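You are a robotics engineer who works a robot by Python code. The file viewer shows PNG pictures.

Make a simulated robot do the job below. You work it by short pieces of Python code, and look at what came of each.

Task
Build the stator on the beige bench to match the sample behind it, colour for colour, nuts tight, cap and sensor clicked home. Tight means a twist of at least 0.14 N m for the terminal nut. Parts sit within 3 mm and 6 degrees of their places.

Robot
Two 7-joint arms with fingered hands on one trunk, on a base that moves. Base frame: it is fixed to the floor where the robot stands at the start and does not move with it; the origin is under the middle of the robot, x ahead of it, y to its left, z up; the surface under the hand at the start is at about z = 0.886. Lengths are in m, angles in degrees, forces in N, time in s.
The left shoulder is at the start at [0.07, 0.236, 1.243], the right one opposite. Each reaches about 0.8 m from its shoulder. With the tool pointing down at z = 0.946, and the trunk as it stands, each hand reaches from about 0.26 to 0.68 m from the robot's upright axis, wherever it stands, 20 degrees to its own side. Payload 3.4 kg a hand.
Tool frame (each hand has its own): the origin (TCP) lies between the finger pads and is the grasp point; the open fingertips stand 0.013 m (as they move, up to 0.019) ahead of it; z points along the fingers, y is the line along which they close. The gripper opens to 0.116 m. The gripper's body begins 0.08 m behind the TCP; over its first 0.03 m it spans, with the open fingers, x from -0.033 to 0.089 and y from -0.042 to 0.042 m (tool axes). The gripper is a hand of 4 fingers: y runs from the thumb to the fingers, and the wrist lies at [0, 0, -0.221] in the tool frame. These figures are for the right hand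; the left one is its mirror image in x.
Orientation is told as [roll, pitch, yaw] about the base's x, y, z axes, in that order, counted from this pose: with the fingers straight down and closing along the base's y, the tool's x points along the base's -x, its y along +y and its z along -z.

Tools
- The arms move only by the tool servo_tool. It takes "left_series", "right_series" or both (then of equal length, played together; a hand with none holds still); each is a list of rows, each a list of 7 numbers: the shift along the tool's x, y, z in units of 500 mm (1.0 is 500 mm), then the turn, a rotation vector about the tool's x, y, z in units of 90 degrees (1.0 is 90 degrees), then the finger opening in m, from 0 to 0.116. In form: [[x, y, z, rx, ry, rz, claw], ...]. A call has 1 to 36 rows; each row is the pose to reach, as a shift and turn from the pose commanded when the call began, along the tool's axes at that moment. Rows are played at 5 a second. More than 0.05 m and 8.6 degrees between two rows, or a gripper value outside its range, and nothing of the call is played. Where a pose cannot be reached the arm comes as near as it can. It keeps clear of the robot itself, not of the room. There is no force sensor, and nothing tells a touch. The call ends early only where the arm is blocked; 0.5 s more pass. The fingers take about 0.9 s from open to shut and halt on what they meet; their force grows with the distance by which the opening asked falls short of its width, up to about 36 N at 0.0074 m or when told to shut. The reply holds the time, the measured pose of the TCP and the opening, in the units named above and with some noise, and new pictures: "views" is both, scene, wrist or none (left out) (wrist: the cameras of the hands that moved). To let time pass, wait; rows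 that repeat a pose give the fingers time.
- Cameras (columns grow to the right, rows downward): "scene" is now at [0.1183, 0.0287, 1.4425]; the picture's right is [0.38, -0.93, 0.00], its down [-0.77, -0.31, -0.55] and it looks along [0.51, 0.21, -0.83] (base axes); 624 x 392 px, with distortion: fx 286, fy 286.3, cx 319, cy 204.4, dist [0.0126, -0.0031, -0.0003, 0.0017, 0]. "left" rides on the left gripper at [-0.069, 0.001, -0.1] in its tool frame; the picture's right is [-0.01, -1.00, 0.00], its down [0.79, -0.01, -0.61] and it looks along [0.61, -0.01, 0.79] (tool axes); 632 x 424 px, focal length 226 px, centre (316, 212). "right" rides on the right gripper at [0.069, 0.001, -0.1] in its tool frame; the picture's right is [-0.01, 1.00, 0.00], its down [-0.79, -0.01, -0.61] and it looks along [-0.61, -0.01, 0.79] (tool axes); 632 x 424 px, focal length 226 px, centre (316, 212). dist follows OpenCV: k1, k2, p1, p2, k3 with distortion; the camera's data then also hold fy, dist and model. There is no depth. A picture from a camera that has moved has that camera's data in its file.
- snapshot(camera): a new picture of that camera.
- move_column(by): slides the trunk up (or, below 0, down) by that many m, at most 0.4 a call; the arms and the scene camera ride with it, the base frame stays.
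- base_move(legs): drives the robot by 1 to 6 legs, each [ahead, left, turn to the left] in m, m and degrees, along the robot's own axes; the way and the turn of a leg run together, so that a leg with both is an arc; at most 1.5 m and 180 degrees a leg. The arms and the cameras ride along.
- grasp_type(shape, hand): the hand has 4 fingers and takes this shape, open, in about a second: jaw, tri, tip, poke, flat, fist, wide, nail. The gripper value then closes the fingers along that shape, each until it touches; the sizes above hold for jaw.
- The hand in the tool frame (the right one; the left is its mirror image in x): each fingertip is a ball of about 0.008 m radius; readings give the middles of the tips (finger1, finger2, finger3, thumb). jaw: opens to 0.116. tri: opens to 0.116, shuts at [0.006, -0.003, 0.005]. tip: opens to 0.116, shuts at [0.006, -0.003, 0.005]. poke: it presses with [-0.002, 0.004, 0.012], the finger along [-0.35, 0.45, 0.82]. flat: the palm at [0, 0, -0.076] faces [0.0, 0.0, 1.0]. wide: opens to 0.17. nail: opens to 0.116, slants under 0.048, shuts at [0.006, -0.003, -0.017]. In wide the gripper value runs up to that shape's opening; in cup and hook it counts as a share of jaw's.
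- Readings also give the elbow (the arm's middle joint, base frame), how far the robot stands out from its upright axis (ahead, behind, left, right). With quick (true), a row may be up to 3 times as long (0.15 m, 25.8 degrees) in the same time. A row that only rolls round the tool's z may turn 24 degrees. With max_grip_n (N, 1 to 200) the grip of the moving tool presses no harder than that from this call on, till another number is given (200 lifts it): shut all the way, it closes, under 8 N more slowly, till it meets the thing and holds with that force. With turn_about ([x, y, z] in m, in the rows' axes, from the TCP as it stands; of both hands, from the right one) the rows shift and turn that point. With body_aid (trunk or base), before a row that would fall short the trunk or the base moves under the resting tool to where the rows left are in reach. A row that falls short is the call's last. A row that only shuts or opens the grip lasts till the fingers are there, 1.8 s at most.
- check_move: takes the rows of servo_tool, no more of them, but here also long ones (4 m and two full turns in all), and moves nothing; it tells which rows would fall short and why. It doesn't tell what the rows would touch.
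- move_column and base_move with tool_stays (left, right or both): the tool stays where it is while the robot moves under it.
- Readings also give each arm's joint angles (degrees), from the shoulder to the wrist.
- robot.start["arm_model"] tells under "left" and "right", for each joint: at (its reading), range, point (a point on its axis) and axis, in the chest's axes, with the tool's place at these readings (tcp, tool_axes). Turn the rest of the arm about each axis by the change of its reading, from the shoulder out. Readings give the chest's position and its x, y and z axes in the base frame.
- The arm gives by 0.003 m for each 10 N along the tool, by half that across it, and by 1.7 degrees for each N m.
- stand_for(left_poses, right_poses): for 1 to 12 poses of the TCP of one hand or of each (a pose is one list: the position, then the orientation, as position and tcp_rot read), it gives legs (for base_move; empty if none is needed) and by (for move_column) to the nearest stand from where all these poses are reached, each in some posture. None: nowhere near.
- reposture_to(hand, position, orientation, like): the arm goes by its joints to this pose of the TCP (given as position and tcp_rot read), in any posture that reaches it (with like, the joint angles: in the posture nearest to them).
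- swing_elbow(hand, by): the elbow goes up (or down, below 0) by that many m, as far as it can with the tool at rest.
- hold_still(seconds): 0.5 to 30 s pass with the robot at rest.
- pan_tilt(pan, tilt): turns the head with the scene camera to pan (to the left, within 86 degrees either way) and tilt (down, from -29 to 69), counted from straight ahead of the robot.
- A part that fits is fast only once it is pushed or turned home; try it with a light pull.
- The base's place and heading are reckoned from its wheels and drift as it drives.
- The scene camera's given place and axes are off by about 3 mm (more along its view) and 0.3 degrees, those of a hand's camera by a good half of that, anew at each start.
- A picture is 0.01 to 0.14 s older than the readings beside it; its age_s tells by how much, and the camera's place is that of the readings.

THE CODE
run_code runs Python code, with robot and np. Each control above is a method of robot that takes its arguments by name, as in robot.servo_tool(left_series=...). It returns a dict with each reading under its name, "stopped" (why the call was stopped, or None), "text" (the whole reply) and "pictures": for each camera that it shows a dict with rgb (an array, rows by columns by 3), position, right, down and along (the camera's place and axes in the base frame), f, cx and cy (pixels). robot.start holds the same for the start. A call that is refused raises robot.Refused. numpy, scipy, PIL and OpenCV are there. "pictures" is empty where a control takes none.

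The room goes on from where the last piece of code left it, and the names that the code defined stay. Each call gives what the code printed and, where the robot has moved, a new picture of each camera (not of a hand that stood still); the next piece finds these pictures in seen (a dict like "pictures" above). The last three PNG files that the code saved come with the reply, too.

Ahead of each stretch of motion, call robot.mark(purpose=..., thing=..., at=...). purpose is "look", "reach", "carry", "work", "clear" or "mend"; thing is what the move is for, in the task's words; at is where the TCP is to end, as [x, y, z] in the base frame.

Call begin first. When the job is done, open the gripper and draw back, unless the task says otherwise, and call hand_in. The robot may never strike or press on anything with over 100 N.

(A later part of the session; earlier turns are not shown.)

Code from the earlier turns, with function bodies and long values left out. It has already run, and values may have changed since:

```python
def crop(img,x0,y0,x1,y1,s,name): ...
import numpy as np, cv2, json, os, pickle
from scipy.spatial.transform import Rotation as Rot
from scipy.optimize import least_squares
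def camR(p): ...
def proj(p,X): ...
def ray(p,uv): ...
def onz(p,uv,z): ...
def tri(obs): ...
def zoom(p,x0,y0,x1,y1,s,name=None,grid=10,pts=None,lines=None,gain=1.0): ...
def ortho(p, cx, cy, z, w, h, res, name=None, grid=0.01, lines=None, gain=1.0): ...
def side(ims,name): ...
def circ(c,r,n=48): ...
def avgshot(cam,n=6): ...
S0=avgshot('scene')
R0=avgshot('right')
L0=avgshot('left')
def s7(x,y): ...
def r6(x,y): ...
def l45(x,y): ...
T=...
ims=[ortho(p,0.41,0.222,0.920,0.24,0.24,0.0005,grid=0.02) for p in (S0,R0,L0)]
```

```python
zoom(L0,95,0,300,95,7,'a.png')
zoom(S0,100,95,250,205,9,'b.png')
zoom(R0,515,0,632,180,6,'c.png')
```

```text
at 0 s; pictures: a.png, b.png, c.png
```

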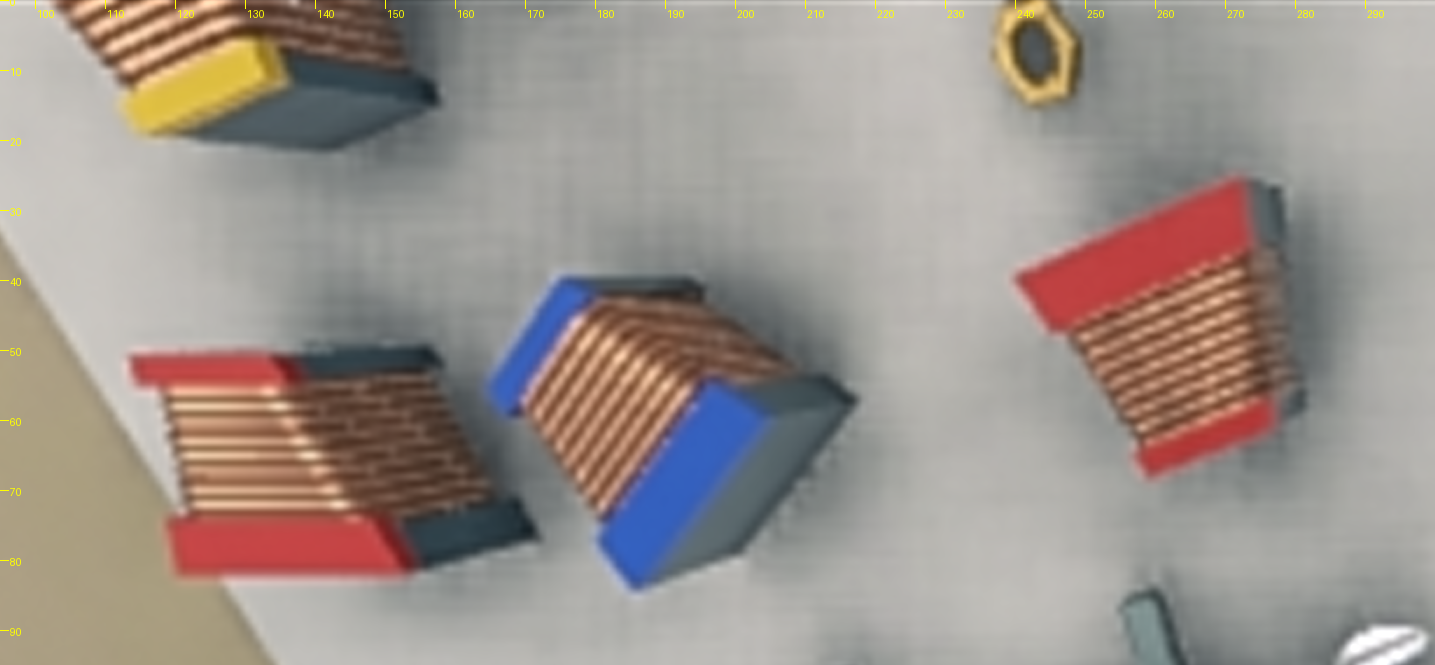

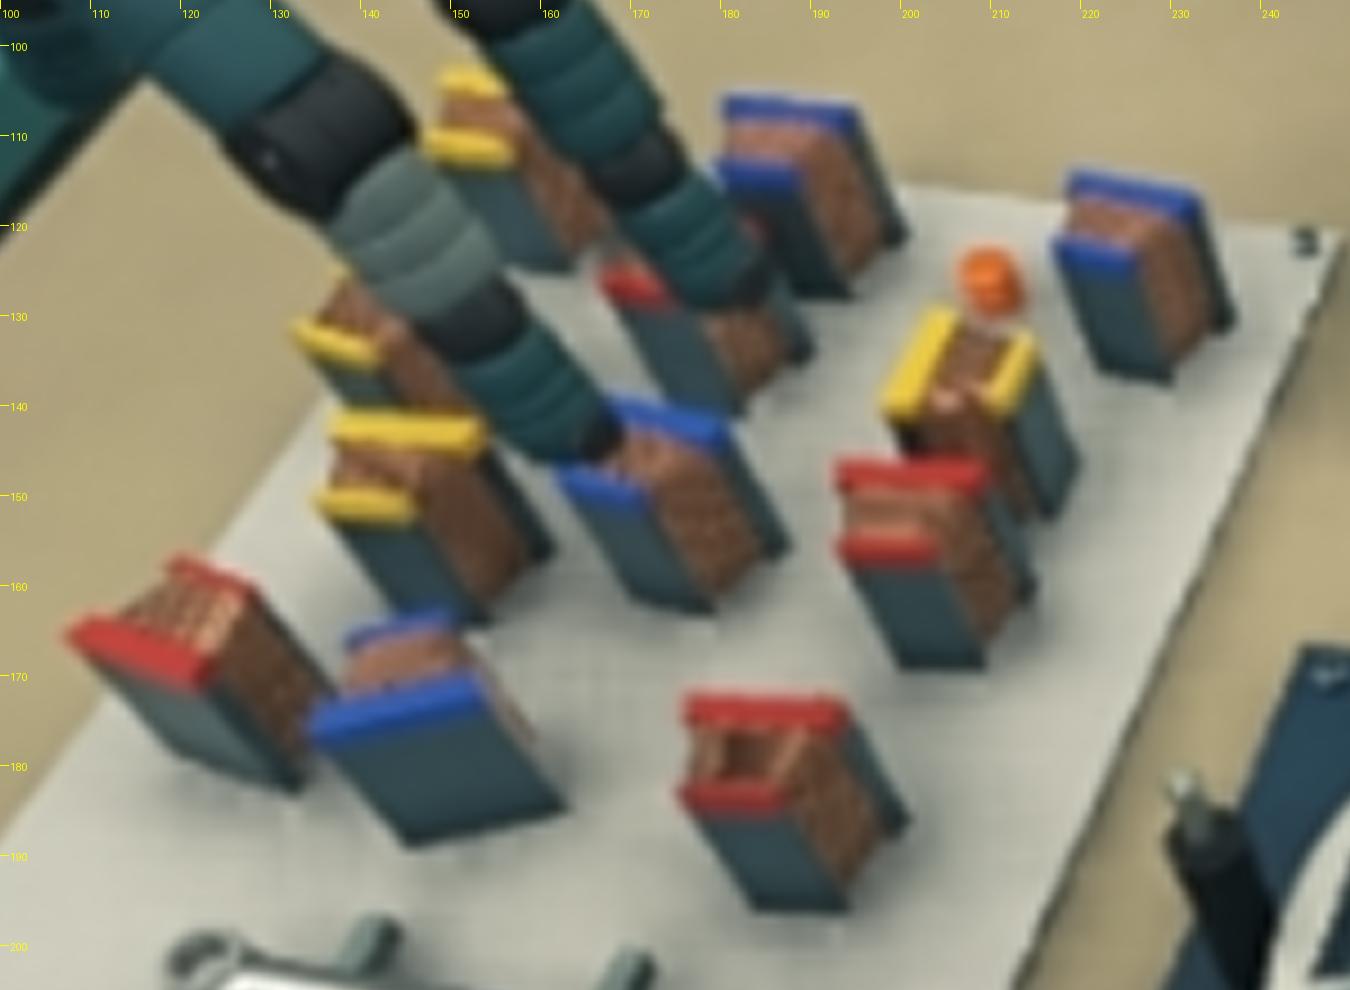

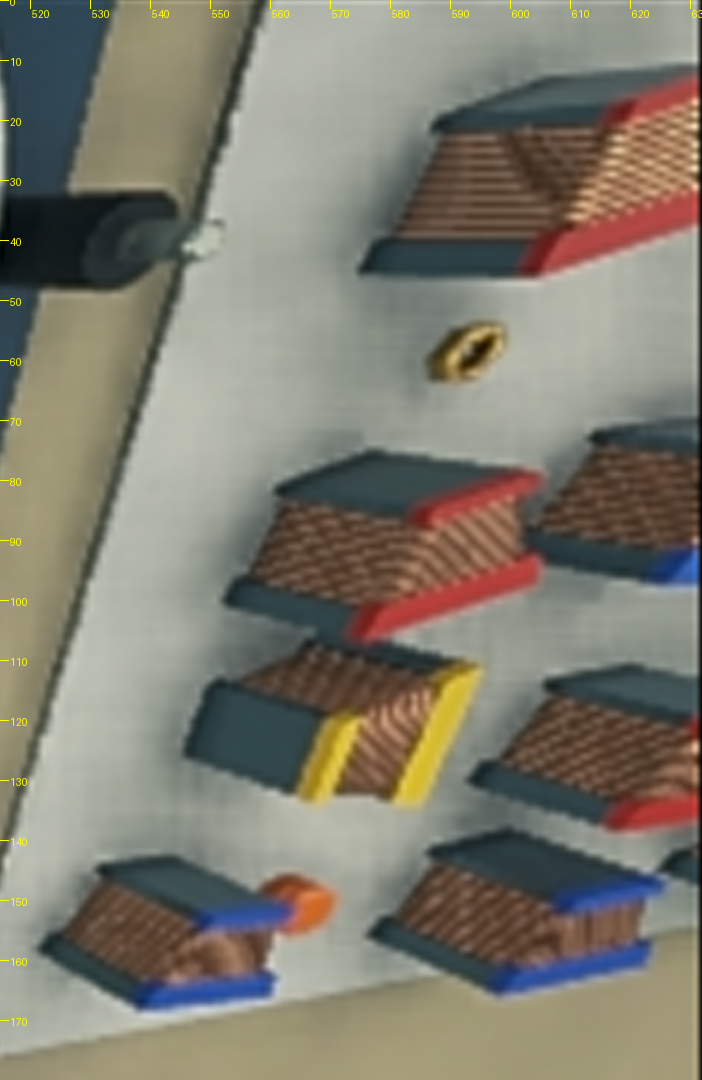

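```python
def l7(x,y): return (95+x/7,y/7)
def s9(x,y): return (100+x/9,95+y/9)
def r6b(x,y): return (515+x/6,y/6)
T={
'redA outerL':[(S0,s9(684,693)),(L0,l7(1014,278))],
'redA outerR':[(S0,s9(842,696)),(L0,l7(1243,174)),(R0,r6b(543,276))],
'redA innerL':[(S0,s9(682,800)),(L0,l7(1149,480))],
'redA innerR':[(S0,s9(778,802)),(L0,l7(1272,428))],
'redA botOR':[(S0,s9(911,820)),(L0,l7(1283,187)),(R0,r6b(360,273))],
'redA botIR':[(S0,s9(849,914)),(L0,l7(1306,408)),(R0,r6b(429,130))],
'blue outerL':[(S0,s9(312,728)),(L0,l7(634,591))],
'blue botL':[(S0,s9(410,850)),(L0,l7(742,552))],
'blue botR':[(S0,s9(569,810)),(L0,l7(860,399))],
'cap':[(S0,s9(988,270)),(R0,r6b(308,902))],
'nut3':[(L0,l7(1036,52)),(R0,r6b(474,350))],
}
for k,o in T.items():
    X,e=tri(o); print(k,X,e)
zt=0.937
for n,pts in {'redA':[(1014,278),(1243,174),(1250,248),(1054,333),(1134,448),(1270,396),(1272,428),(1149,480)],'blue':[(634,591),(762,412),(708,378),(598,541),(513,418),(590,290),(563,277),(486,391)]}.items():
    X=onz(L0,[l7(*q) for q in pts],zt); print(n,X[:,:2], [round(np.linalg.norm(X[i]-X[j])*1000,1) for i,j in ((0,1),(2,3),(4,5),(6,7))], np.linalg.norm((X[0]+X[1]-X[6]-X[7])/2),np.linalg.norm((X[0]+X[1]-X[2]-X[3])/2),np.linalg.norm((X[4]+X[5]-X[6]-X[7])/2))
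ortho(S0,0.47,0.56,zt,0.32,0.36,0.0004,'a.png',grid=0.02)
ortho(L0,0.31,0.50,0.892,0.32,0.24,0.0003,'b.png',grid=0.02)
```

```text
redA outerL [0.3892 0.4929 0.9349] [[-0.1, 0.0], [0.1, -0.2]]
redA outerR [0.4029 0.4533 0.9349] [[0.3, 0.5], [0.0, -0.1], [1.0, 0.2]]
redA innerL [0.3612 0.4743 0.9328] [[-0.6, 0.1], [0.5, -0.8]]
redA innerR [0.3693 0.4513 0.9333] [[-0.6, 0.2], [0.6, -0.9]]
redA botOR [0.403  0.4537 0.8836] [[0.2, 0.2], [-0.0, 0.1], [0.4, 0.1]]
redA botIR [0.3706 0.4519 0.8826] [[-0.1, 0.2], [0.1, -1.7], [1.2, -1.2]]
blue outerL [0.3431 0.5704 0.9375] [[-0.5, -0.0], [0.5, -0.6]]
blue botL [0.343  0.5719 0.8855] [[-0.3, 0.0], [0.2, -0.3]]
blue botR [0.3697 0.5404 0.8863] [[-0.2, 0.0], [0.1, -0.2]]
cap [0.5802 0.541  0.9017] [[0.3, 0.4], [0.7, 0.3]]
nut3 [0.4211 0.4961 0.8854] [[0.0, 0.3], [-0.1, 0.2]]
redA [[0.389  0.4926]
 [0.4027 0.453 ]
 [0.3933 0.4528]
 [0.3816 0.4872]
 [0.3654 0.4761]
 [0.3732 0.4515]
 [0.3686 0.4516]
 [0.3607 0.4741]] [np.float64(41.9), np.float64(36.3), np.float64(25.8), np.float64(23.9)] 0.03277037551474272 0.008819267397908722 0.004766509705982376
blue [[0.3424 0.5715]
 [0.37   0.5399]
 [0.3748 0.5478]
 [0.3503 0.5753]
 [0.3687 0.5835]
 [0.3867 0.5638]
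 [0.3884 0.5676]
 [0.3726 0.5867]] [np.float64(41.9), np.float64(36.8), np.float64(26.7), np.float64(24.7)] 0.03239442070278106 0.00862090206793986 0.004475279050373252
at 0 s; pictures: a.png, b.png
```

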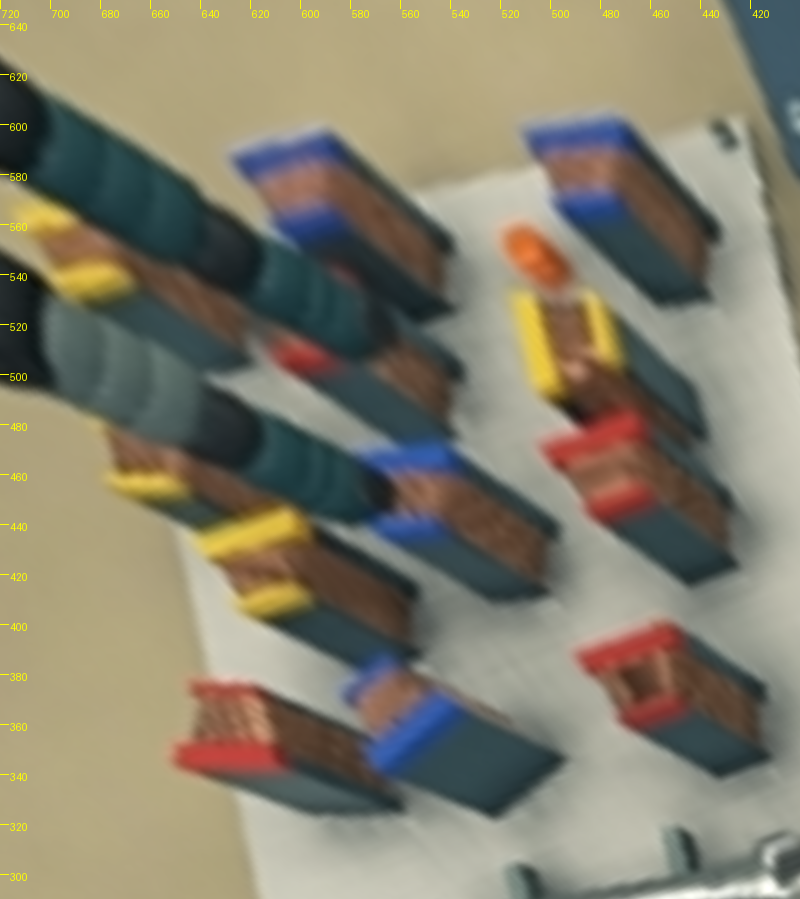

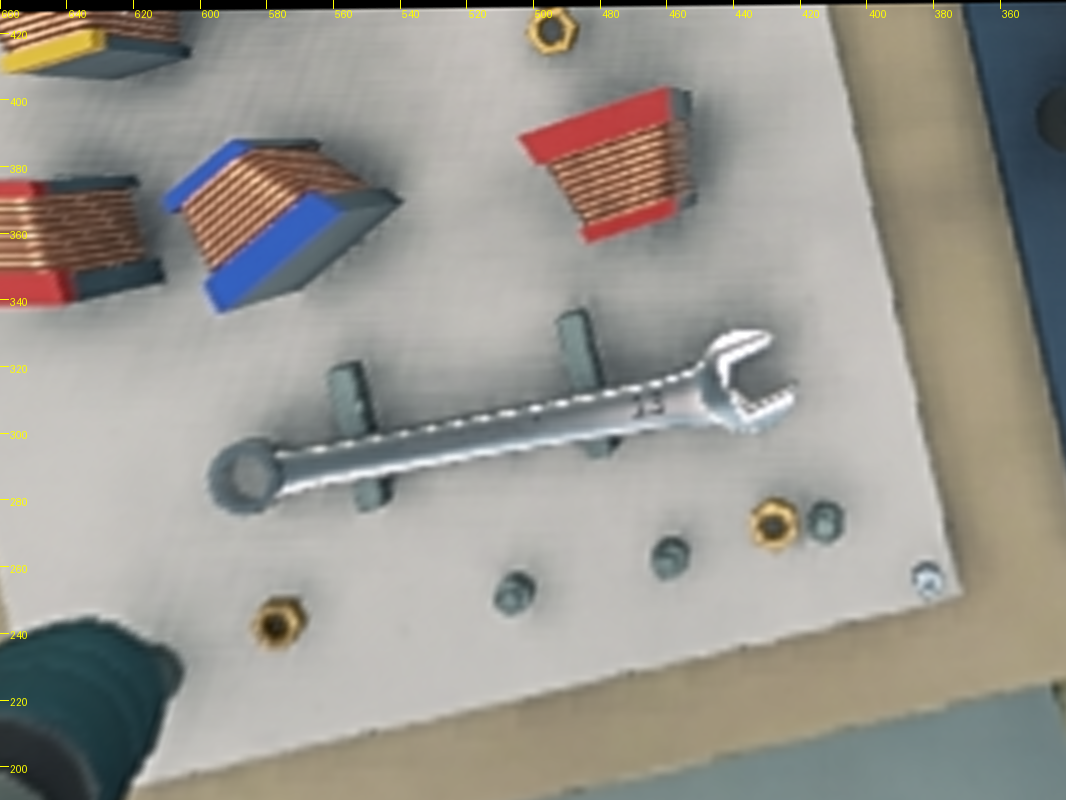

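```python
lib2 = r'''
R0T=np.diag([-1.,1.,-1.])
def rpy2R(rpy): return Rot.from_euler('xyz',rpy,degrees=True).as_matrix()@R0T
def R2rpy(R): return Rot.from_matrix(R@R0T.T).as_euler('xyz',degrees=True)
def Rz(a): return Rot.from_euler('z',a,degrees=True).as_matrix()
def wrap(a): return (a+180)%360-180
AM=robot.start['arm_model']
def fk(hand,q,full=False):
    m=AM[hand]; R=np.eye(3); t=np.zeros(3); pts=[]; axs=[]
    for i in range(7):
        a=np.array(m['axis'][i]); a=a/np.linalg.norm(a); p=np.array(m['point'][i])
        pts.append(R@p+t); axs.append(R@a)
        Ri=Rot.from_rotvec(a*np.radians(q[i]-m['at'][i])).as_matrix()
        t=R@(p-Ri@p)+t; R=R@Ri
    P=R@np.array(m['tcp'])+t; Rt=R@np.array(m['tool_axes']).T
    return (P,Rt,np.array(pts),np.array(axs)) if full else (P,Rt)
def ik(hand,P,R,q0,margin=3,it=60):
    rng=np.array(AM[hand]['range']); lo=rng[:,0]+margin; hi=rng[:,1]-margin
    q=np.clip(np.array(q0,float),lo,hi)
    for k in range(it):
        p,Rt,pts,axs=fk(hand,q,True)
        e=np.r_[P-p,0.3*Rot.from_matrix(R@Rt.T).as_rotvec()]
        if np.linalg.norm(e)<2e-4: break
        J=np.vstack([np.cross(axs,p-pts).T,0.3*axs.T])
        w=np.ones(7)
        for _ in range(3):
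            Jw=J*w; dq=np.degrees(w*(Jw.T@np.linalg.solve(Jw@Jw.T+1e-4*np.eye(6),e)))
            bad=((q+dq<lo)&(dq<0)&(q<lo+.5))|((q+dq>hi)&(dq>0)&(q>hi-.5))
            if not bad.any(): break
            w[bad]=0
        s=min(1,15/max(np.abs(dq).max(),1e-9)); q=np.clip(q+dq*s,lo,hi)
    return q,np.linalg.norm(e)
'''
open('lib2.py','w').write(lib2); exec(lib2)
st=robot.start
print(fk('left',st['left_joint angles']))
for h in ('left','right'):
    p=np.array(AM[h]['point']); print(h,np.linalg.norm(p[3]-p[1]),np.linalg.norm(p[5]-p[3]))
coilsXY=[(0.381,0.468),(0.368,0.569),(0.361,0.630),(0.425,0.615),(0.467,0.468),(0.455,0.556),(0.470,0.665),(0.513,0.494),(0.521,0.590),(0.550,0.690),(0.575,0.600),(0.583,0.487)]
lp=[[x,y,0.93,0,0,13] for x,y in (coilsXY[0],coilsXY[2],coilsXY[9],coilsXY[10],coilsXY[11])]+[[0.419+0.067*np.cos(a),0.228+0.067*np.sin(a),0.94,0,0,13] for a in np.radians([13,193,283])]+[[0.31,0.205,0.94,0,0,13],[0.50,0.135,0.96,0,0,13],[0.387,0.109,0.96,0,0,13],[0.228,0.615,0.92,0,0,13]]
print(robot.stand_for(left_poses=lp)['text'])
rp=[[0.44,-0.14,0.90,0,0,13],[0.595,-0.105,0.90,0,0,13],[0.74,-0.07,0.90,0,0,13],[0.419,0.228,0.95,0,0,13]]
print(robot.stand_for(right_poses=rp)['text'])
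print(robot.stand_for(left_poses=lp,right_poses=rp)['text'])
```

```text
(array([ 0.3165,  0.3996, -0.0737]), array([[-1.    ,  0.0005,  0.0036],
       [ 0.0005,  1.    ,  0.0027],
       [-0.0036,  0.0027, -1.    ]]))
left 0.2750122360914147 0.3047991141719411
right 0.274958051346019 0.3048846831180602
legs: [[0.15, 0.225, 0.0]]
by: 0.1
legs: [[0.225, 0.075, 0.0], [0.0, 0.0, 15.0]]
by: 0.1
legs: [[0.15, 0.15, 0.0], [0.0, 0.0, 15.0]]
by: 0.1
at 0 s; pictures: scene
```

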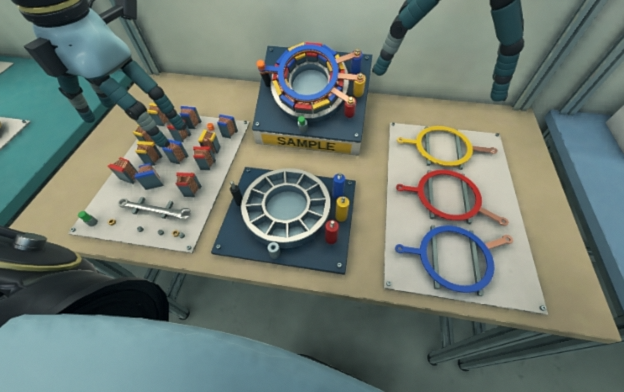

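```python
robot.mark(purpose='reach',thing='coils',at=[0.29,0.635,1.168])
r=robot.base_move(legs=[[0.086,0.165,13.2]])
print(r['text'])
r=robot.grasp_type(shape='tip',hand='left')
print(r['text'])
```

```text
clock: 2.4
left_position: [0.2862, 0.6391, 1.1673]
left_tcp_rot: [0.0, 0.0, 13.4]
left_finger_gap: 0.1157
left_shape: jaw
left_fingertips: [[-0.0186, 0.0654, 0.0055], [0.0191, 0.0657, 0.0052], [0.019, -0.0662, 0.0052], [-0.0184, -0.0663, 0.0041]]
left_joint angles: [27.8, 128.0, -17.4, 121.7, 126.1, -85.1, 104.9]
left_elbow: [-0.022, 0.6248, 1.3979]
right_position: [0.5097, 0.2966, 1.2541]
right_tcp_rot: [-0.1, 0.1, 13.4]
right_finger_gap: 0.116
right_shape: jaw
right_fingertips: [[0.0194, 0.0659, 0.0051], [-0.0194, 0.0658, 0.0052], [-0.019, -0.0657, 0.0052], [0.019, -0.0653, 0.0052]]
right_joint angles: [135.5, 2.3, -112.9, 65.2, -41.2, 94.4, 145.2]
right_elbow: [0.3794, 0.0205, 1.4324]
trunk travel left (down, up): [-0.75, 0.19]
robot x, y, heading: [0.0691, 0.1792, 13.7]
stands out: [0.509, 0.263, 0.53, 0.299]
chest position: [0.0683, 0.1758, 1.2442]
chest axes: [[0.9728, 0.2316, -0.0015], [-0.2316, 0.9728, -0.0005], [0.0014, 0.0009, 1.0]]
head pan, tilt: [22.0, 56.3]
clock: 3.3
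left_position: [0.2848, 0.6414, 1.1664]
left_tcp_rot: [-0.1, 0.1, 13.4]
left_finger_gap: 0.1157
left_shape: tip
left_fingertips: [[-0.0186, 0.0654, 0.0055], [0.0191, 0.0657, 0.0052], [0.019, -0.0662, 0.0052], [-0.0184, -0.0663, 0.0041]]
left_joint angles: [27.8, 128.0, -17.5, 121.6, 126.1, -85.1, 104.9]
left_elbow: [-0.022, 0.6248, 1.3979]
right_position: [0.5094, 0.2985, 1.2528]
right_tcp_rot: [-0.2, 0.1, 13.4]
right_finger_gap: 0.116
right_shape: jaw
right_fingertips: [[0.0194, 0.0659, 0.0051], [-0.0194, 0.0658, 0.0052], [-0.019, -0.0657, 0.0052], [0.019, -0.0653, 0.0052]]
right_joint angles: [135.5, 2.3, -112.9, 65.1, -41.2, 94.4, 145.2]
right_elbow: [0.3795, 0.024, 1.4313]
trunk travel left (down, up): [-0.75, 0.19]
robot x, y, heading: [0.0691, 0.1792, 13.7]
stands out: [0.51, 0.263, 0.532, 0.298]
chest position: [0.0668, 0.1782, 1.2421]
chest axes: [[0.9728, 0.2317, -0.002], [-0.2317, 0.9728, -0.0017], [0.0016, 0.0021, 1.0]]
head pan, tilt: [22.0, 56.3]
at 3 s; pictures: scene, right, left
```

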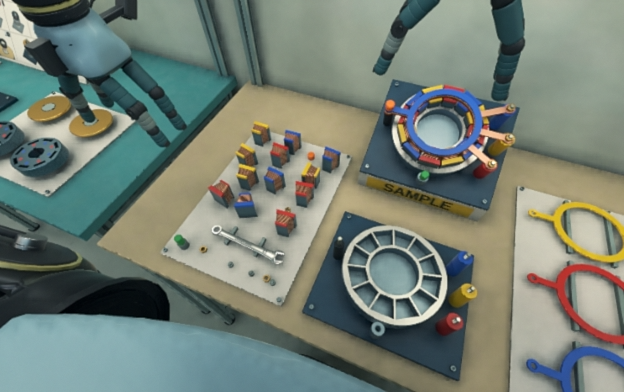

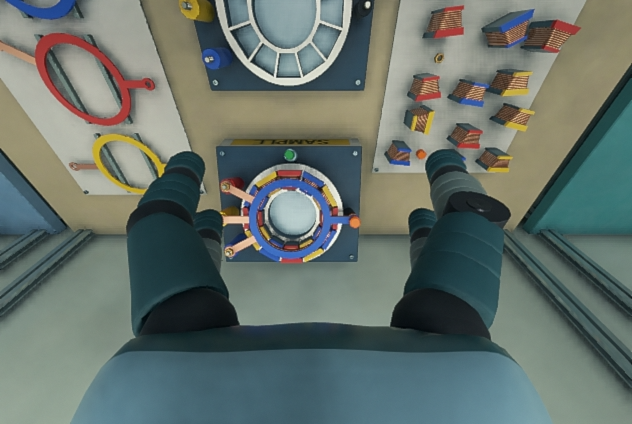

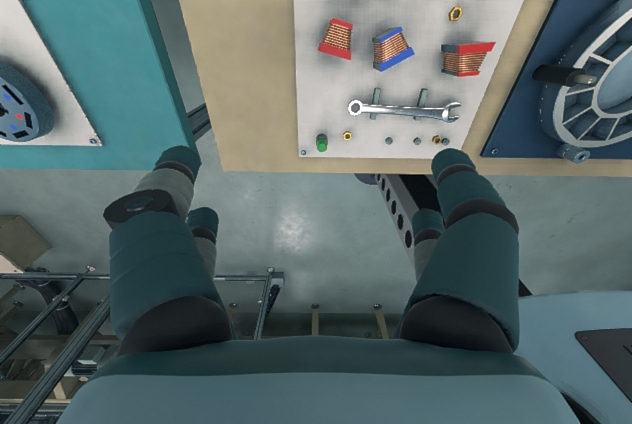

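```python
def avgshot(cam,n=6):
    ps=[robot.snapshot(camera=cam)['pictures'][cam] for i in range(n)]
    p=dict(ps[-1]); p['rgb']=np.mean([q['rgb'].astype(np.float32) for q in ps],0)
    for k in ('position','right','down','along'): p[k]=np.mean([q[k] for q in ps],0)
    p['sd']=np.std([q['position'] for q in ps],0); p['cam']=cam
    return p
S1=avgshot('scene',8); R1=avgshot('right',8); L1=avgshot('left',8)
for p,c in ((S1,'scene'),(R1,'right'),(L1,'left')): print(p['position'],p['sd'],seen[c]['position'],p['along'])
zoom(S1,155,105,360,310,6,'a.png')
zoom(R1,380,0,600,185,6,'b.png')
zoom(R1,205,130,375,275,7,'c.png')
```

```text
[0.175  0.2304 1.4425] [0. 0. 0.] [0.175  0.2304 1.4425] [ 0.4504  0.3196 -0.8337]
[0.4447 0.2823 1.3538] [0. 0. 0.] [0.4447 0.2823 1.3538] [ 0.59    0.1319 -0.7966]
[0.3519 0.6581 1.2678] [0. 0. 0.] [0.3519 0.6581 1.2678] [-0.5899 -0.1476 -0.7938]
at 3 s; pictures: a.png, b.png, c.png
```

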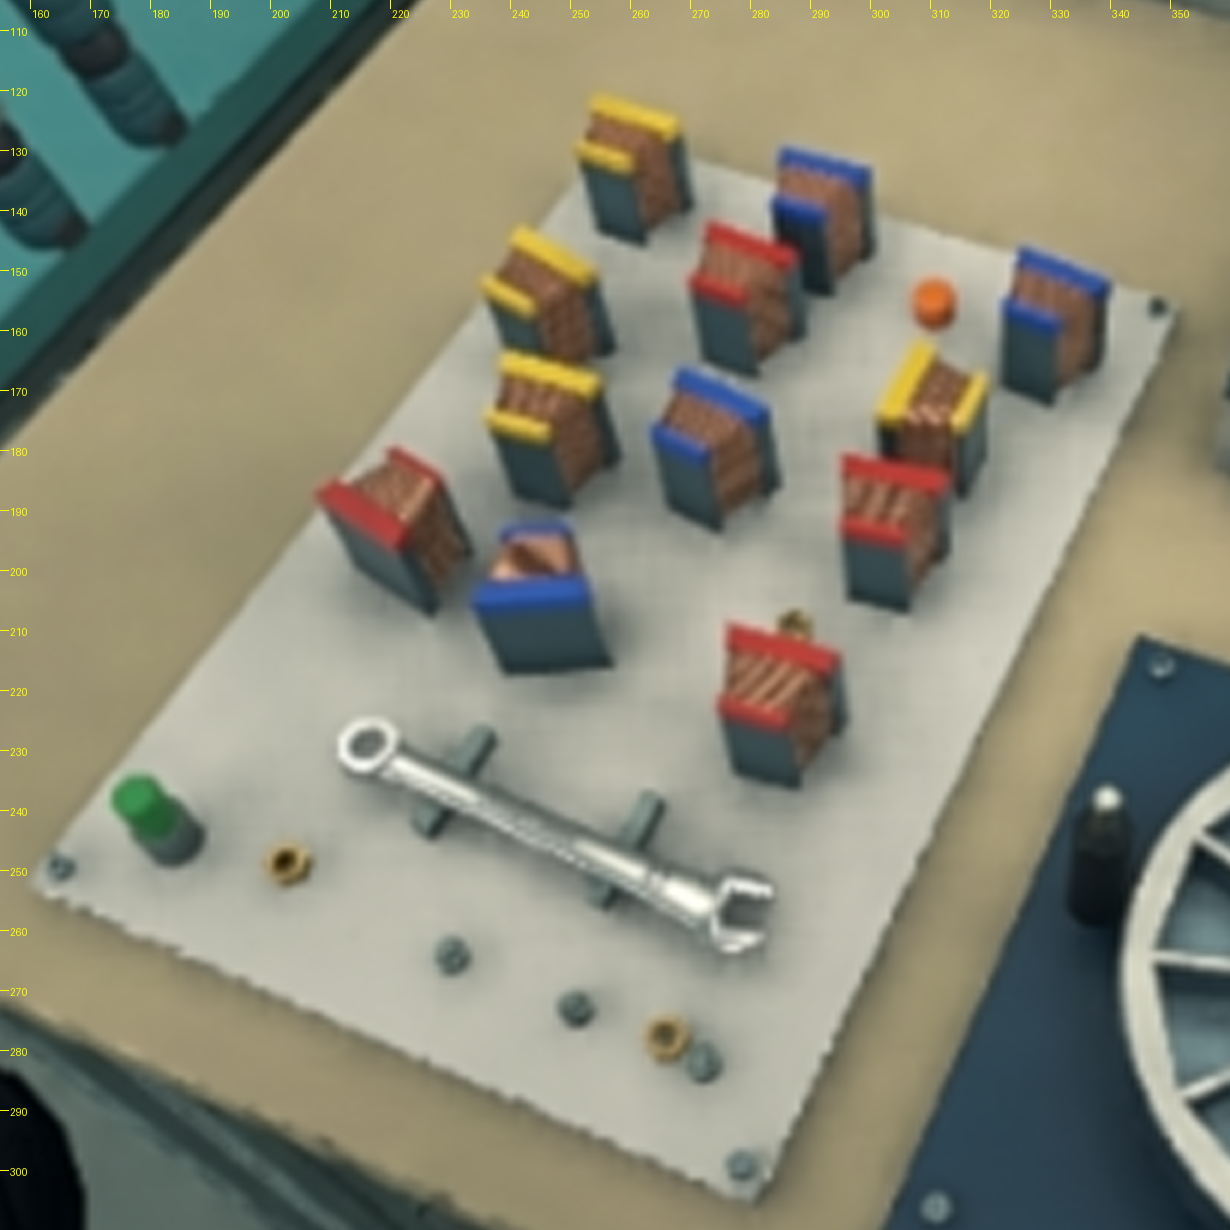

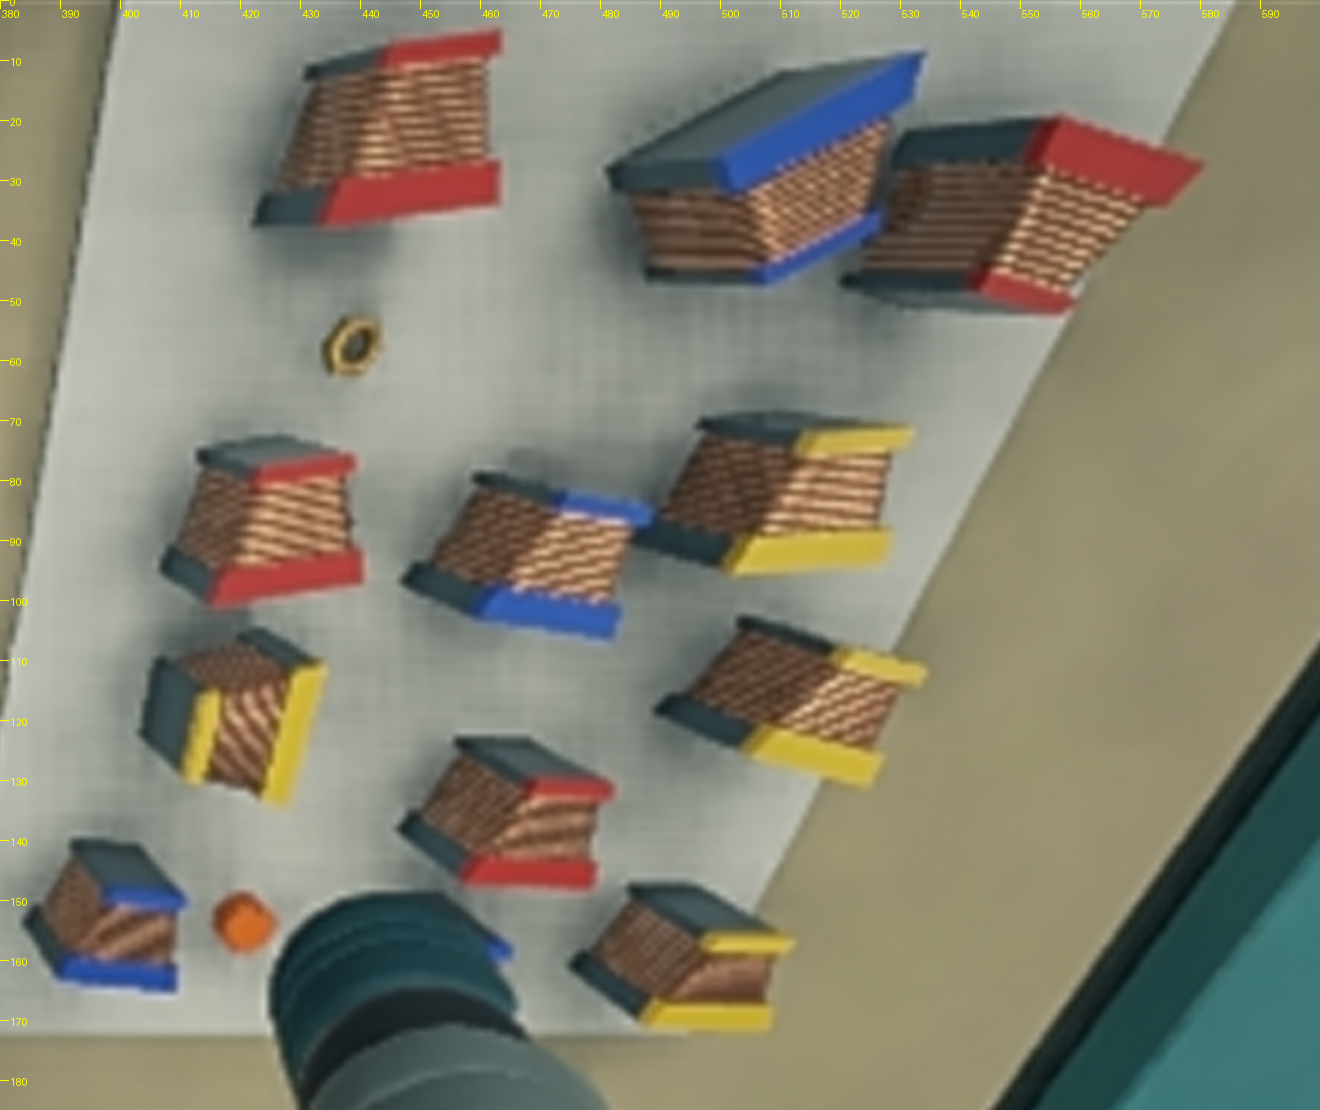

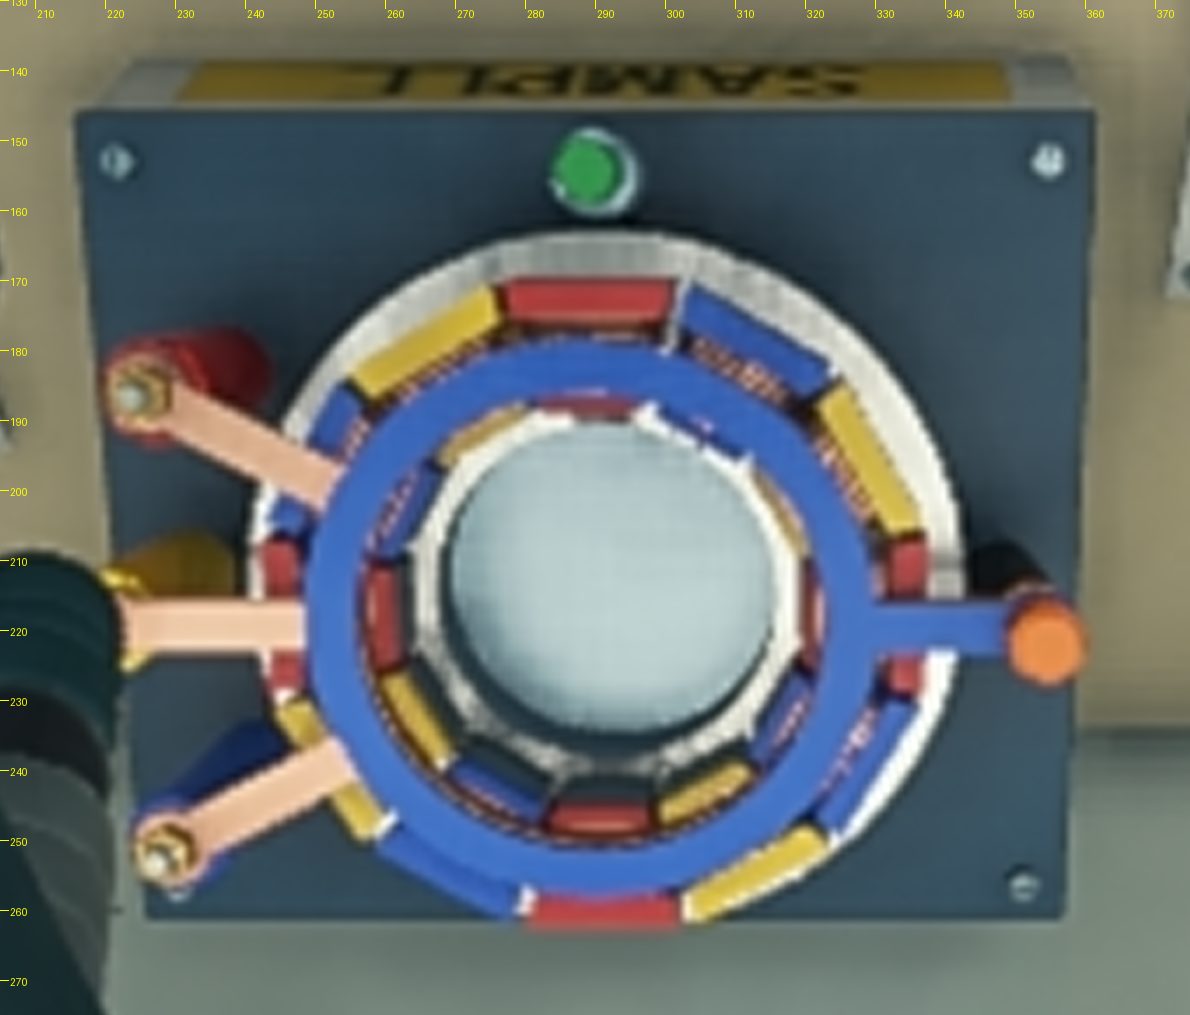

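```python
lib3 = r'''
from scipy.ndimage import map_coordinates, gaussian_filter
def edge_search(F,uv,n,rad,step=0.25,thr=0.0):
    # F feature image, higher on the side -n. returns offset along n and strength
    t=np.arange(-rad-1,rad+1+1e-6,step)
    q=uv[:,None,:]+t[None,:,None]*n[:,None,:]
    v=map_coordinates(F,[q[...,1],q[...,0]],order=1,mode='nearest')
    k=int(round(0.75/step)); g=(v[:,:-2*k]-v[:,2*k:]); tt=t[k:-k]
    g=gaussian_filter(g,(0,1.2),mode='nearest')
    gw=g*np.exp(-0.25*(tt/rad)**2)[None]
    i=np.clip(gw.argmax(1),1,g.shape[1]-2); r=np.arange(len(i))
    a,b,c=g[r,i-1],g[r,i],g[r,i+1]; den=a-2*b+c
    d=np.where(den<-1e-9,0.5*(a-c)/np.where(den<-1e-9,den,-1),0); d=np.clip(d,-2,2)
    H,W=F.shape; ok=(uv[:,0]>2)&(uv[:,0]<W-3)&(uv[:,1]>2)&(uv[:,1]<H-3)&(b>thr)&(i>1)&(i<g.shape[1]-2)
    return tt[i]+d*step,b,ok
def fit_edges(model,x0,views,rads=(4,2.5,1.5,1.5),prior=None,fs=0.4,verbose=False):
    # model(x,k)-> (uv, uv_out) for view k: edge points and points a bit towards the low side ; views: list of (F,thr[,mask])
    x=np.array(x0,float)
    for rad in rads:
        obs=[]
        for k,v in enumerate(views):
            uv,n=model(x,k)
            off,s,ok=edge_search(v[0],uv,n,rad,thr=v[1])
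            if len(v)>2 and v[2] is not None:
                H,W=v[2].shape; ok&=v[2][np.clip(uv[:,1].round().astype(int),0,H-1),np.clip(uv[:,0].round().astype(int),0,W-1)]
            obs.append((uv+off[:,None]*n,n,ok))
        def res(x):
            r=[(((model(x,k)[0]-o[0])*o[1]).sum(1))[o[2]] for k,o in enumerate(obs)]
            if prior is not None: r.append(prior(x))
            return np.concatenate(r)
        s=least_squares(res,x,loss='cauchy',f_scale=max(fs,rad/4),x_scale='jac',diff_step=None); x=s.x
    r=res(x); info=dict(n=[int(o[2].sum()) for o in obs],N=len(obs[0][2]),med=float(np.median(np.abs(r))),obs=obs)
    try: info['sd']=np.sqrt(np.diag(np.linalg.inv(s.jac.T@s.jac)))*max(info['med']*1.5,0.1)
    except Exception: info['sd']=None
    return x,info
def segpts(p,A,B,Out,ts):
    # 3D segments A->B, Out: direction to the low side
    X=(A[:,None]+(B-A)[:,None]*ts[None,:,None]).reshape(-1,3); D=np.repeat(B-A,len(ts),0); O=np.repeat(Out,len(ts),0)
    return ptsn(p,X,D,O)
def ptsn(p,X,D,O):
    uv=proj(p,X); t=proj(p,X+1e-4*D/np.linalg.norm(D,axis=1)[:,None])-uv; o=proj(p,X+1e-4*O/np.linalg.norm(O,axis=1)[:,None])-uv
    n=np.stack([t[:,1],-t[:,0]],1); n/=np.linalg.norm(n,axis=1)[:,None]+1e-12; n*=np.sign((n*o).sum(1))[:,None]
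    return uv,n
def slotpoly(sh):
    ri,ro,w=sh[:3]; t=np.tan(np.radians(15)); e=w/2/np.cos(np.radians(15))
    return np.array([[ri,-(ri*t-e),0],[ro,-(ro*t-e),0],[ro,ro*t-e,0],[ri,ri*t-e,0]])
def housing_pts(p,pose,sh,slots=range(12),circles=True):
    c=np.array(pose[:3]); Q=slotpoly(sh); A=[];B=[];O=[]
    for k in slots:
        q=Q@Rz(pose[3]+30*k).T+c; m=q.mean(0)
        for i in range(4): A.append(q[i]);B.append(q[(i+1)%4]);O.append(m-(q[i]+q[(i+1)%4])/2)
    ts=np.linspace(0.15,0.85,6); A,B,O=map(np.array,(A,B,O))
    X=(A[:,None]+(B-A)[:,None]*ts[None,:,None]).reshape(-1,3); D=np.repeat(B-A,len(ts),0); O=np.repeat(O,len(ts),0)
    if circles:
        a=np.linspace(0,2*np.pi,72,endpoint=False); e=np.stack([np.cos(a),np.sin(a),0*a],1); t=np.stack([-np.sin(a),np.cos(a),0*a],1)
        X=np.vstack([X,c+sh[3]*e,c+sh[4]*e]); D=np.vstack([D,t,t]); O=np.vstack([O,-e,e])
    return ptsn(p,X,D,O)
def housing_lines(p,pose,sh):
    c=np.array(pose[:3]); Q=slotpoly(sh); Q=np.vstack([Q,Q[:1]])
    return [proj(p,Q@Rz(pose[3]+30*k).T+c) for k in range(12)]+[proj(p,circ(c,sh[3])),proj(p,circ(c,sh[4]))]
def lin(p): return (np.asarray(p['rgb'],float)/255)**2.2
def white(p): return np.asarray(p['rgb'],float).min(2)/255
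def colfeat(p,col):
    a=np.asarray(p['rgb'],float)/255; r,g,b=a[...,0],a[...,1],a[...,2]
    if col=='r': return r-g-1.0*np.maximum(g-b,0)
    if col=='b': return b-g
    if col=='y': return g-b-0.5*np.maximum(r-g,0)
    if col=='g': return g-(r+b)/2
    if col=='o': return r-b
'''
open('lib3.py','w').write(lib3); exec(lib3)
views=[S0,R0,L0,S1,R1,L1]
sh0=[0.051,0.084,0.003,0.046,0.097]
poses=[]
for p in views:
    F=white(p)
    best=None
    for dx in (-0.004,0,0.004):
      for dy in (-0.004,0,0.004,0.008):
        x,info=fit_edges(lambda x,k:housing_pts(p,[x[0],x[1],0.92,x[2]],sh0),[0.419+dx,0.228+dy,13],[(F,0.08)],rads=(2.5,1.5))
        if best is None or info['n'][0]/(info['med']+.2)>best[1]['n'][0]/(best[1]['med']+.2): best=(x,info)
    x,info=best
    x,info=fit_edges(lambda x,k:housing_pts(p,[x[0],x[1],0.92,x[2]],x[3:]),list(x)+sh0,[(F,0.08)],rads=(1.5,1.2,1.2))
    print(x,info['n'],info['med']); poses.append(x)
```

```text
[ 0.4187  0.2295 12.8495  0.0528  0.0853  0.0053  0.0463  0.0978] [432] 0.07020566623244863
[ 0.4195  0.2273 12.8415  0.0522  0.085   0.0039  0.0462  0.097 ] [389] 0.09859004637719908
[ 0.4198  0.2297 12.9771  0.0526  0.0862  0.0034  0.047   0.098 ] [234] 0.08122550081010999
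[ 0.4178  0.2289 12.9535  0.0526  0.0856  0.0045  0.0465  0.0978] [432] 0.07946994774830174
[ 0.4193  0.2274 12.8937  0.0519  0.0851  0.0035  0.0462  0.0969] [228] 0.09401194327113635
[ 0.4183  0.2284 13.0206  0.0524  0.086   0.0036  0.0469  0.0978] [182] 0.1099520686298083
at 3 s; pictures: none, as the robot has not moved
```

```python
lib4 = r'''
T15=np.tan(np.radians(15))
CS=[0.032,0.0163,0.008,0.004,0.003,0.001]  # length, mid half width, outer flange, inner flange, cap depth, winding depth
def coil_caps(cs):
    L,hm,to,ti=cs[:4]; h=lambda x:hm+x*T15
    def quad(a,b): return np.array([[a,-h(a),0],[b,-h(b),0],[b,h(b),0],[a,h(a),0]])
    return quad(L/2-to,L/2),quad(-L/2,-L/2+ti)
def coil_edges(p,c,R,cs):
    A=[];B=[];O=[]; cam=R.T@(np.asarray(p['position'])-c)
    for k,q in enumerate(coil_caps(cs)):
        for i in range(4):
            a,b=q[i].copy(),q[(i+1)%4].copy(); d=b-a; n=np.array([d[1],-d[0],0]); n/=np.linalg.norm(n)
            wind=(k==0 and i==3) or (k==1 and i==1)
            if n@(cam-(a+b)/2)>0:
                dz=cs[5] if wind else cs[4]; a[2]-=dz; b[2]-=dz
            ts=np.linspace(0.12,0.88,10) if i in(1,3) else (np.linspace(0.3,0.7,4) if k==0 else np.array([0.45,0.55]))
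            for t in ts: A.append(a+(b-a)*t); B.append(d); O.append(n)
    return np.array(A)@R.T+c,np.array(B)@R.T,np.array(O)@R.T
def coil_pts(p,pose,cs):
    return ptsn(p,*coil_edges(p,np.array(pose[:3]),Rz(pose[3]),cs))
def coil_lines(p,c,R,cs,H=0.05):
    out=[]
    for q in coil_caps(cs):
        q=np.vstack([q,q[:1]]); out.append(proj(p,q@R.T+c))
    o,i=coil_caps(cs); q=np.array([i[0],o[1],o[2],i[3],i[0]])-[0,0,H]; out.append(proj(p,q@R.T+c))
    return out
'''
open('lib4.py','w').write(lib4); exec(lib4)
def s6(x,y): return (155+x/6,105+y/6)
# outer flange left/right and inner flange middle in S1
guess={'r1':((728,632),(838,660),(754,708)),'b1':((475,602),(588,595),(536,528)),'r2':((320,492),(402,533),(418,461)),
'y1':((502,360),(600,380),(518,423)),'r3':((843,462),(948,478),(874,526)),'b2':((680,373),(768,412),(680,440)),
'y2':((520,232),(597,276),(508,294)),'y3':((924,343),(882,412),(972,397)),'r4':((708,228),(797,257),(720,285)),
'y4':((593,101),(679,123),(606,154)),'b3':((780,152),(870,174),(802,207)),'b4':((1022,252),(1108,285),(1032,313))}
coils={}
ZT=0.936
for n,g in guess.items():
    X=onz(S1,[s6(*q) for q in g],ZT); mo=(X[0]+X[1])/2; d=mo-X[2]; e=X[1]-X[0]; nn=np.array([e[1],-e[0],0]); nn*=np.sign(nn@d)
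    c=(mo+X[2])/2-0.001*nn/np.linalg.norm(nn); x0=[c[0],c[1],np.degrees(np.arctan2(nn[1],nn[0]))]
    out=[]
    for p in (S1,R1,L1):
        uv=proj(p,[c])[0]
        if not(10<uv[0]<620 and 8<uv[1]<400) or (p is R1 and n=='b3'): continue
        x,info=fit_edges(lambda x,k:coil_pts(p,[x[0],x[1],ZT,x[2]],CS),x0,[(colfeat(p,n[0]),0.04)],rads=(2,1.5,1.2,1.2))
        out.append(x); print(n,p['cam'],x,info['n'],round(info['med'],2))
    coils[n]=np.mean(out,0)
for p,nm,box in ((S1,'a.png',(195,110,350,245,7)),(R1,'b.png',(380,0,600,185,6)),(L1,'c.png',(305,0,505,90,7))):
    zoom(p,*box,nm,lines=sum([coil_lines(p,np.r_[c[:2],ZT],Rz(c[2]),CS) for c in coils.values()],[]))
```

```text
r1 scene [ 0.379   0.4665 18.6369] [52] 0.19
r1 right [ 0.3809  0.4626 18.38  ] [52] 0.16
r1 left [ 0.3781  0.4675 19.015 ] [52] 0.2
b1 scene [   0.3673    0.5658 -139.1369] [52] 0.58
numpy/_core/fromnumeric.py:3860: RuntimeWarning: Mean of empty slice.
  return _methods._mean(a, axis=axis, dtype=dtype,
numpy/_core/_methods.py:144: RuntimeWarning: invalid value encountered in scalar divide
  ret = ret.dtype.type(ret / rcount)
b1 right [  -0.3324    1.4063 -140.3376] [0] nan
b1 left [   0.3665    0.5661 -139.4161] [52] 0.24
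r2 scene [   0.3597    0.6318 -179.7418] [52] 0.49
r2 right [   0.3621    0.6264 -179.2375] [52] 0.21
r2 left [   0.3592    0.6331 -179.5174] [52] 0.14
y1 scene [ 0.4244  0.6193 16.6983] [52] 0.34
y1 right [ 0.4255  0.6139 16.6384] [52] 0.23
r3 scene [ 0.4632  0.4804 21.5867] [52] 0.29
r3 right [ 0.4639  0.476  20.8047] [52] 0.17
b2 scene [0.4537 0.5607 5.1961] [52] 0.35
b2 right [0.4547 0.5556 5.6208] [52] 0.35
y2 scene [0.4703 0.6653 1.2493] [52] 0.38
y2 right [0.4719 0.6594 0.8808] [52] 0.25
y3 scene [  0.5157   0.4954 101.9848] [52] 0.3
y3 right [  0.5169   0.4913 103.6466] [52] 0.18
r4 scene [ 0.5226  0.6015 10.9176] [52] 0.38
r4 right [ 0.5229  0.5965 10.4938] [52] 0.23
y4 scene [ 0.5527  0.6915 13.5743] [52] 0.54
y4 right [ 0.5535  0.6856 11.6741] [52] 0.15
b3 scene [ 0.5758  0.604  16.9365] [52] 0.62
b4 scene [0.5843 0.4898 6.6594] [52] 0.33
b4 right [0.5838 0.4853 6.8397] [52] 0.28
at 3 s; pictures: a.png, b.png, c.png
```

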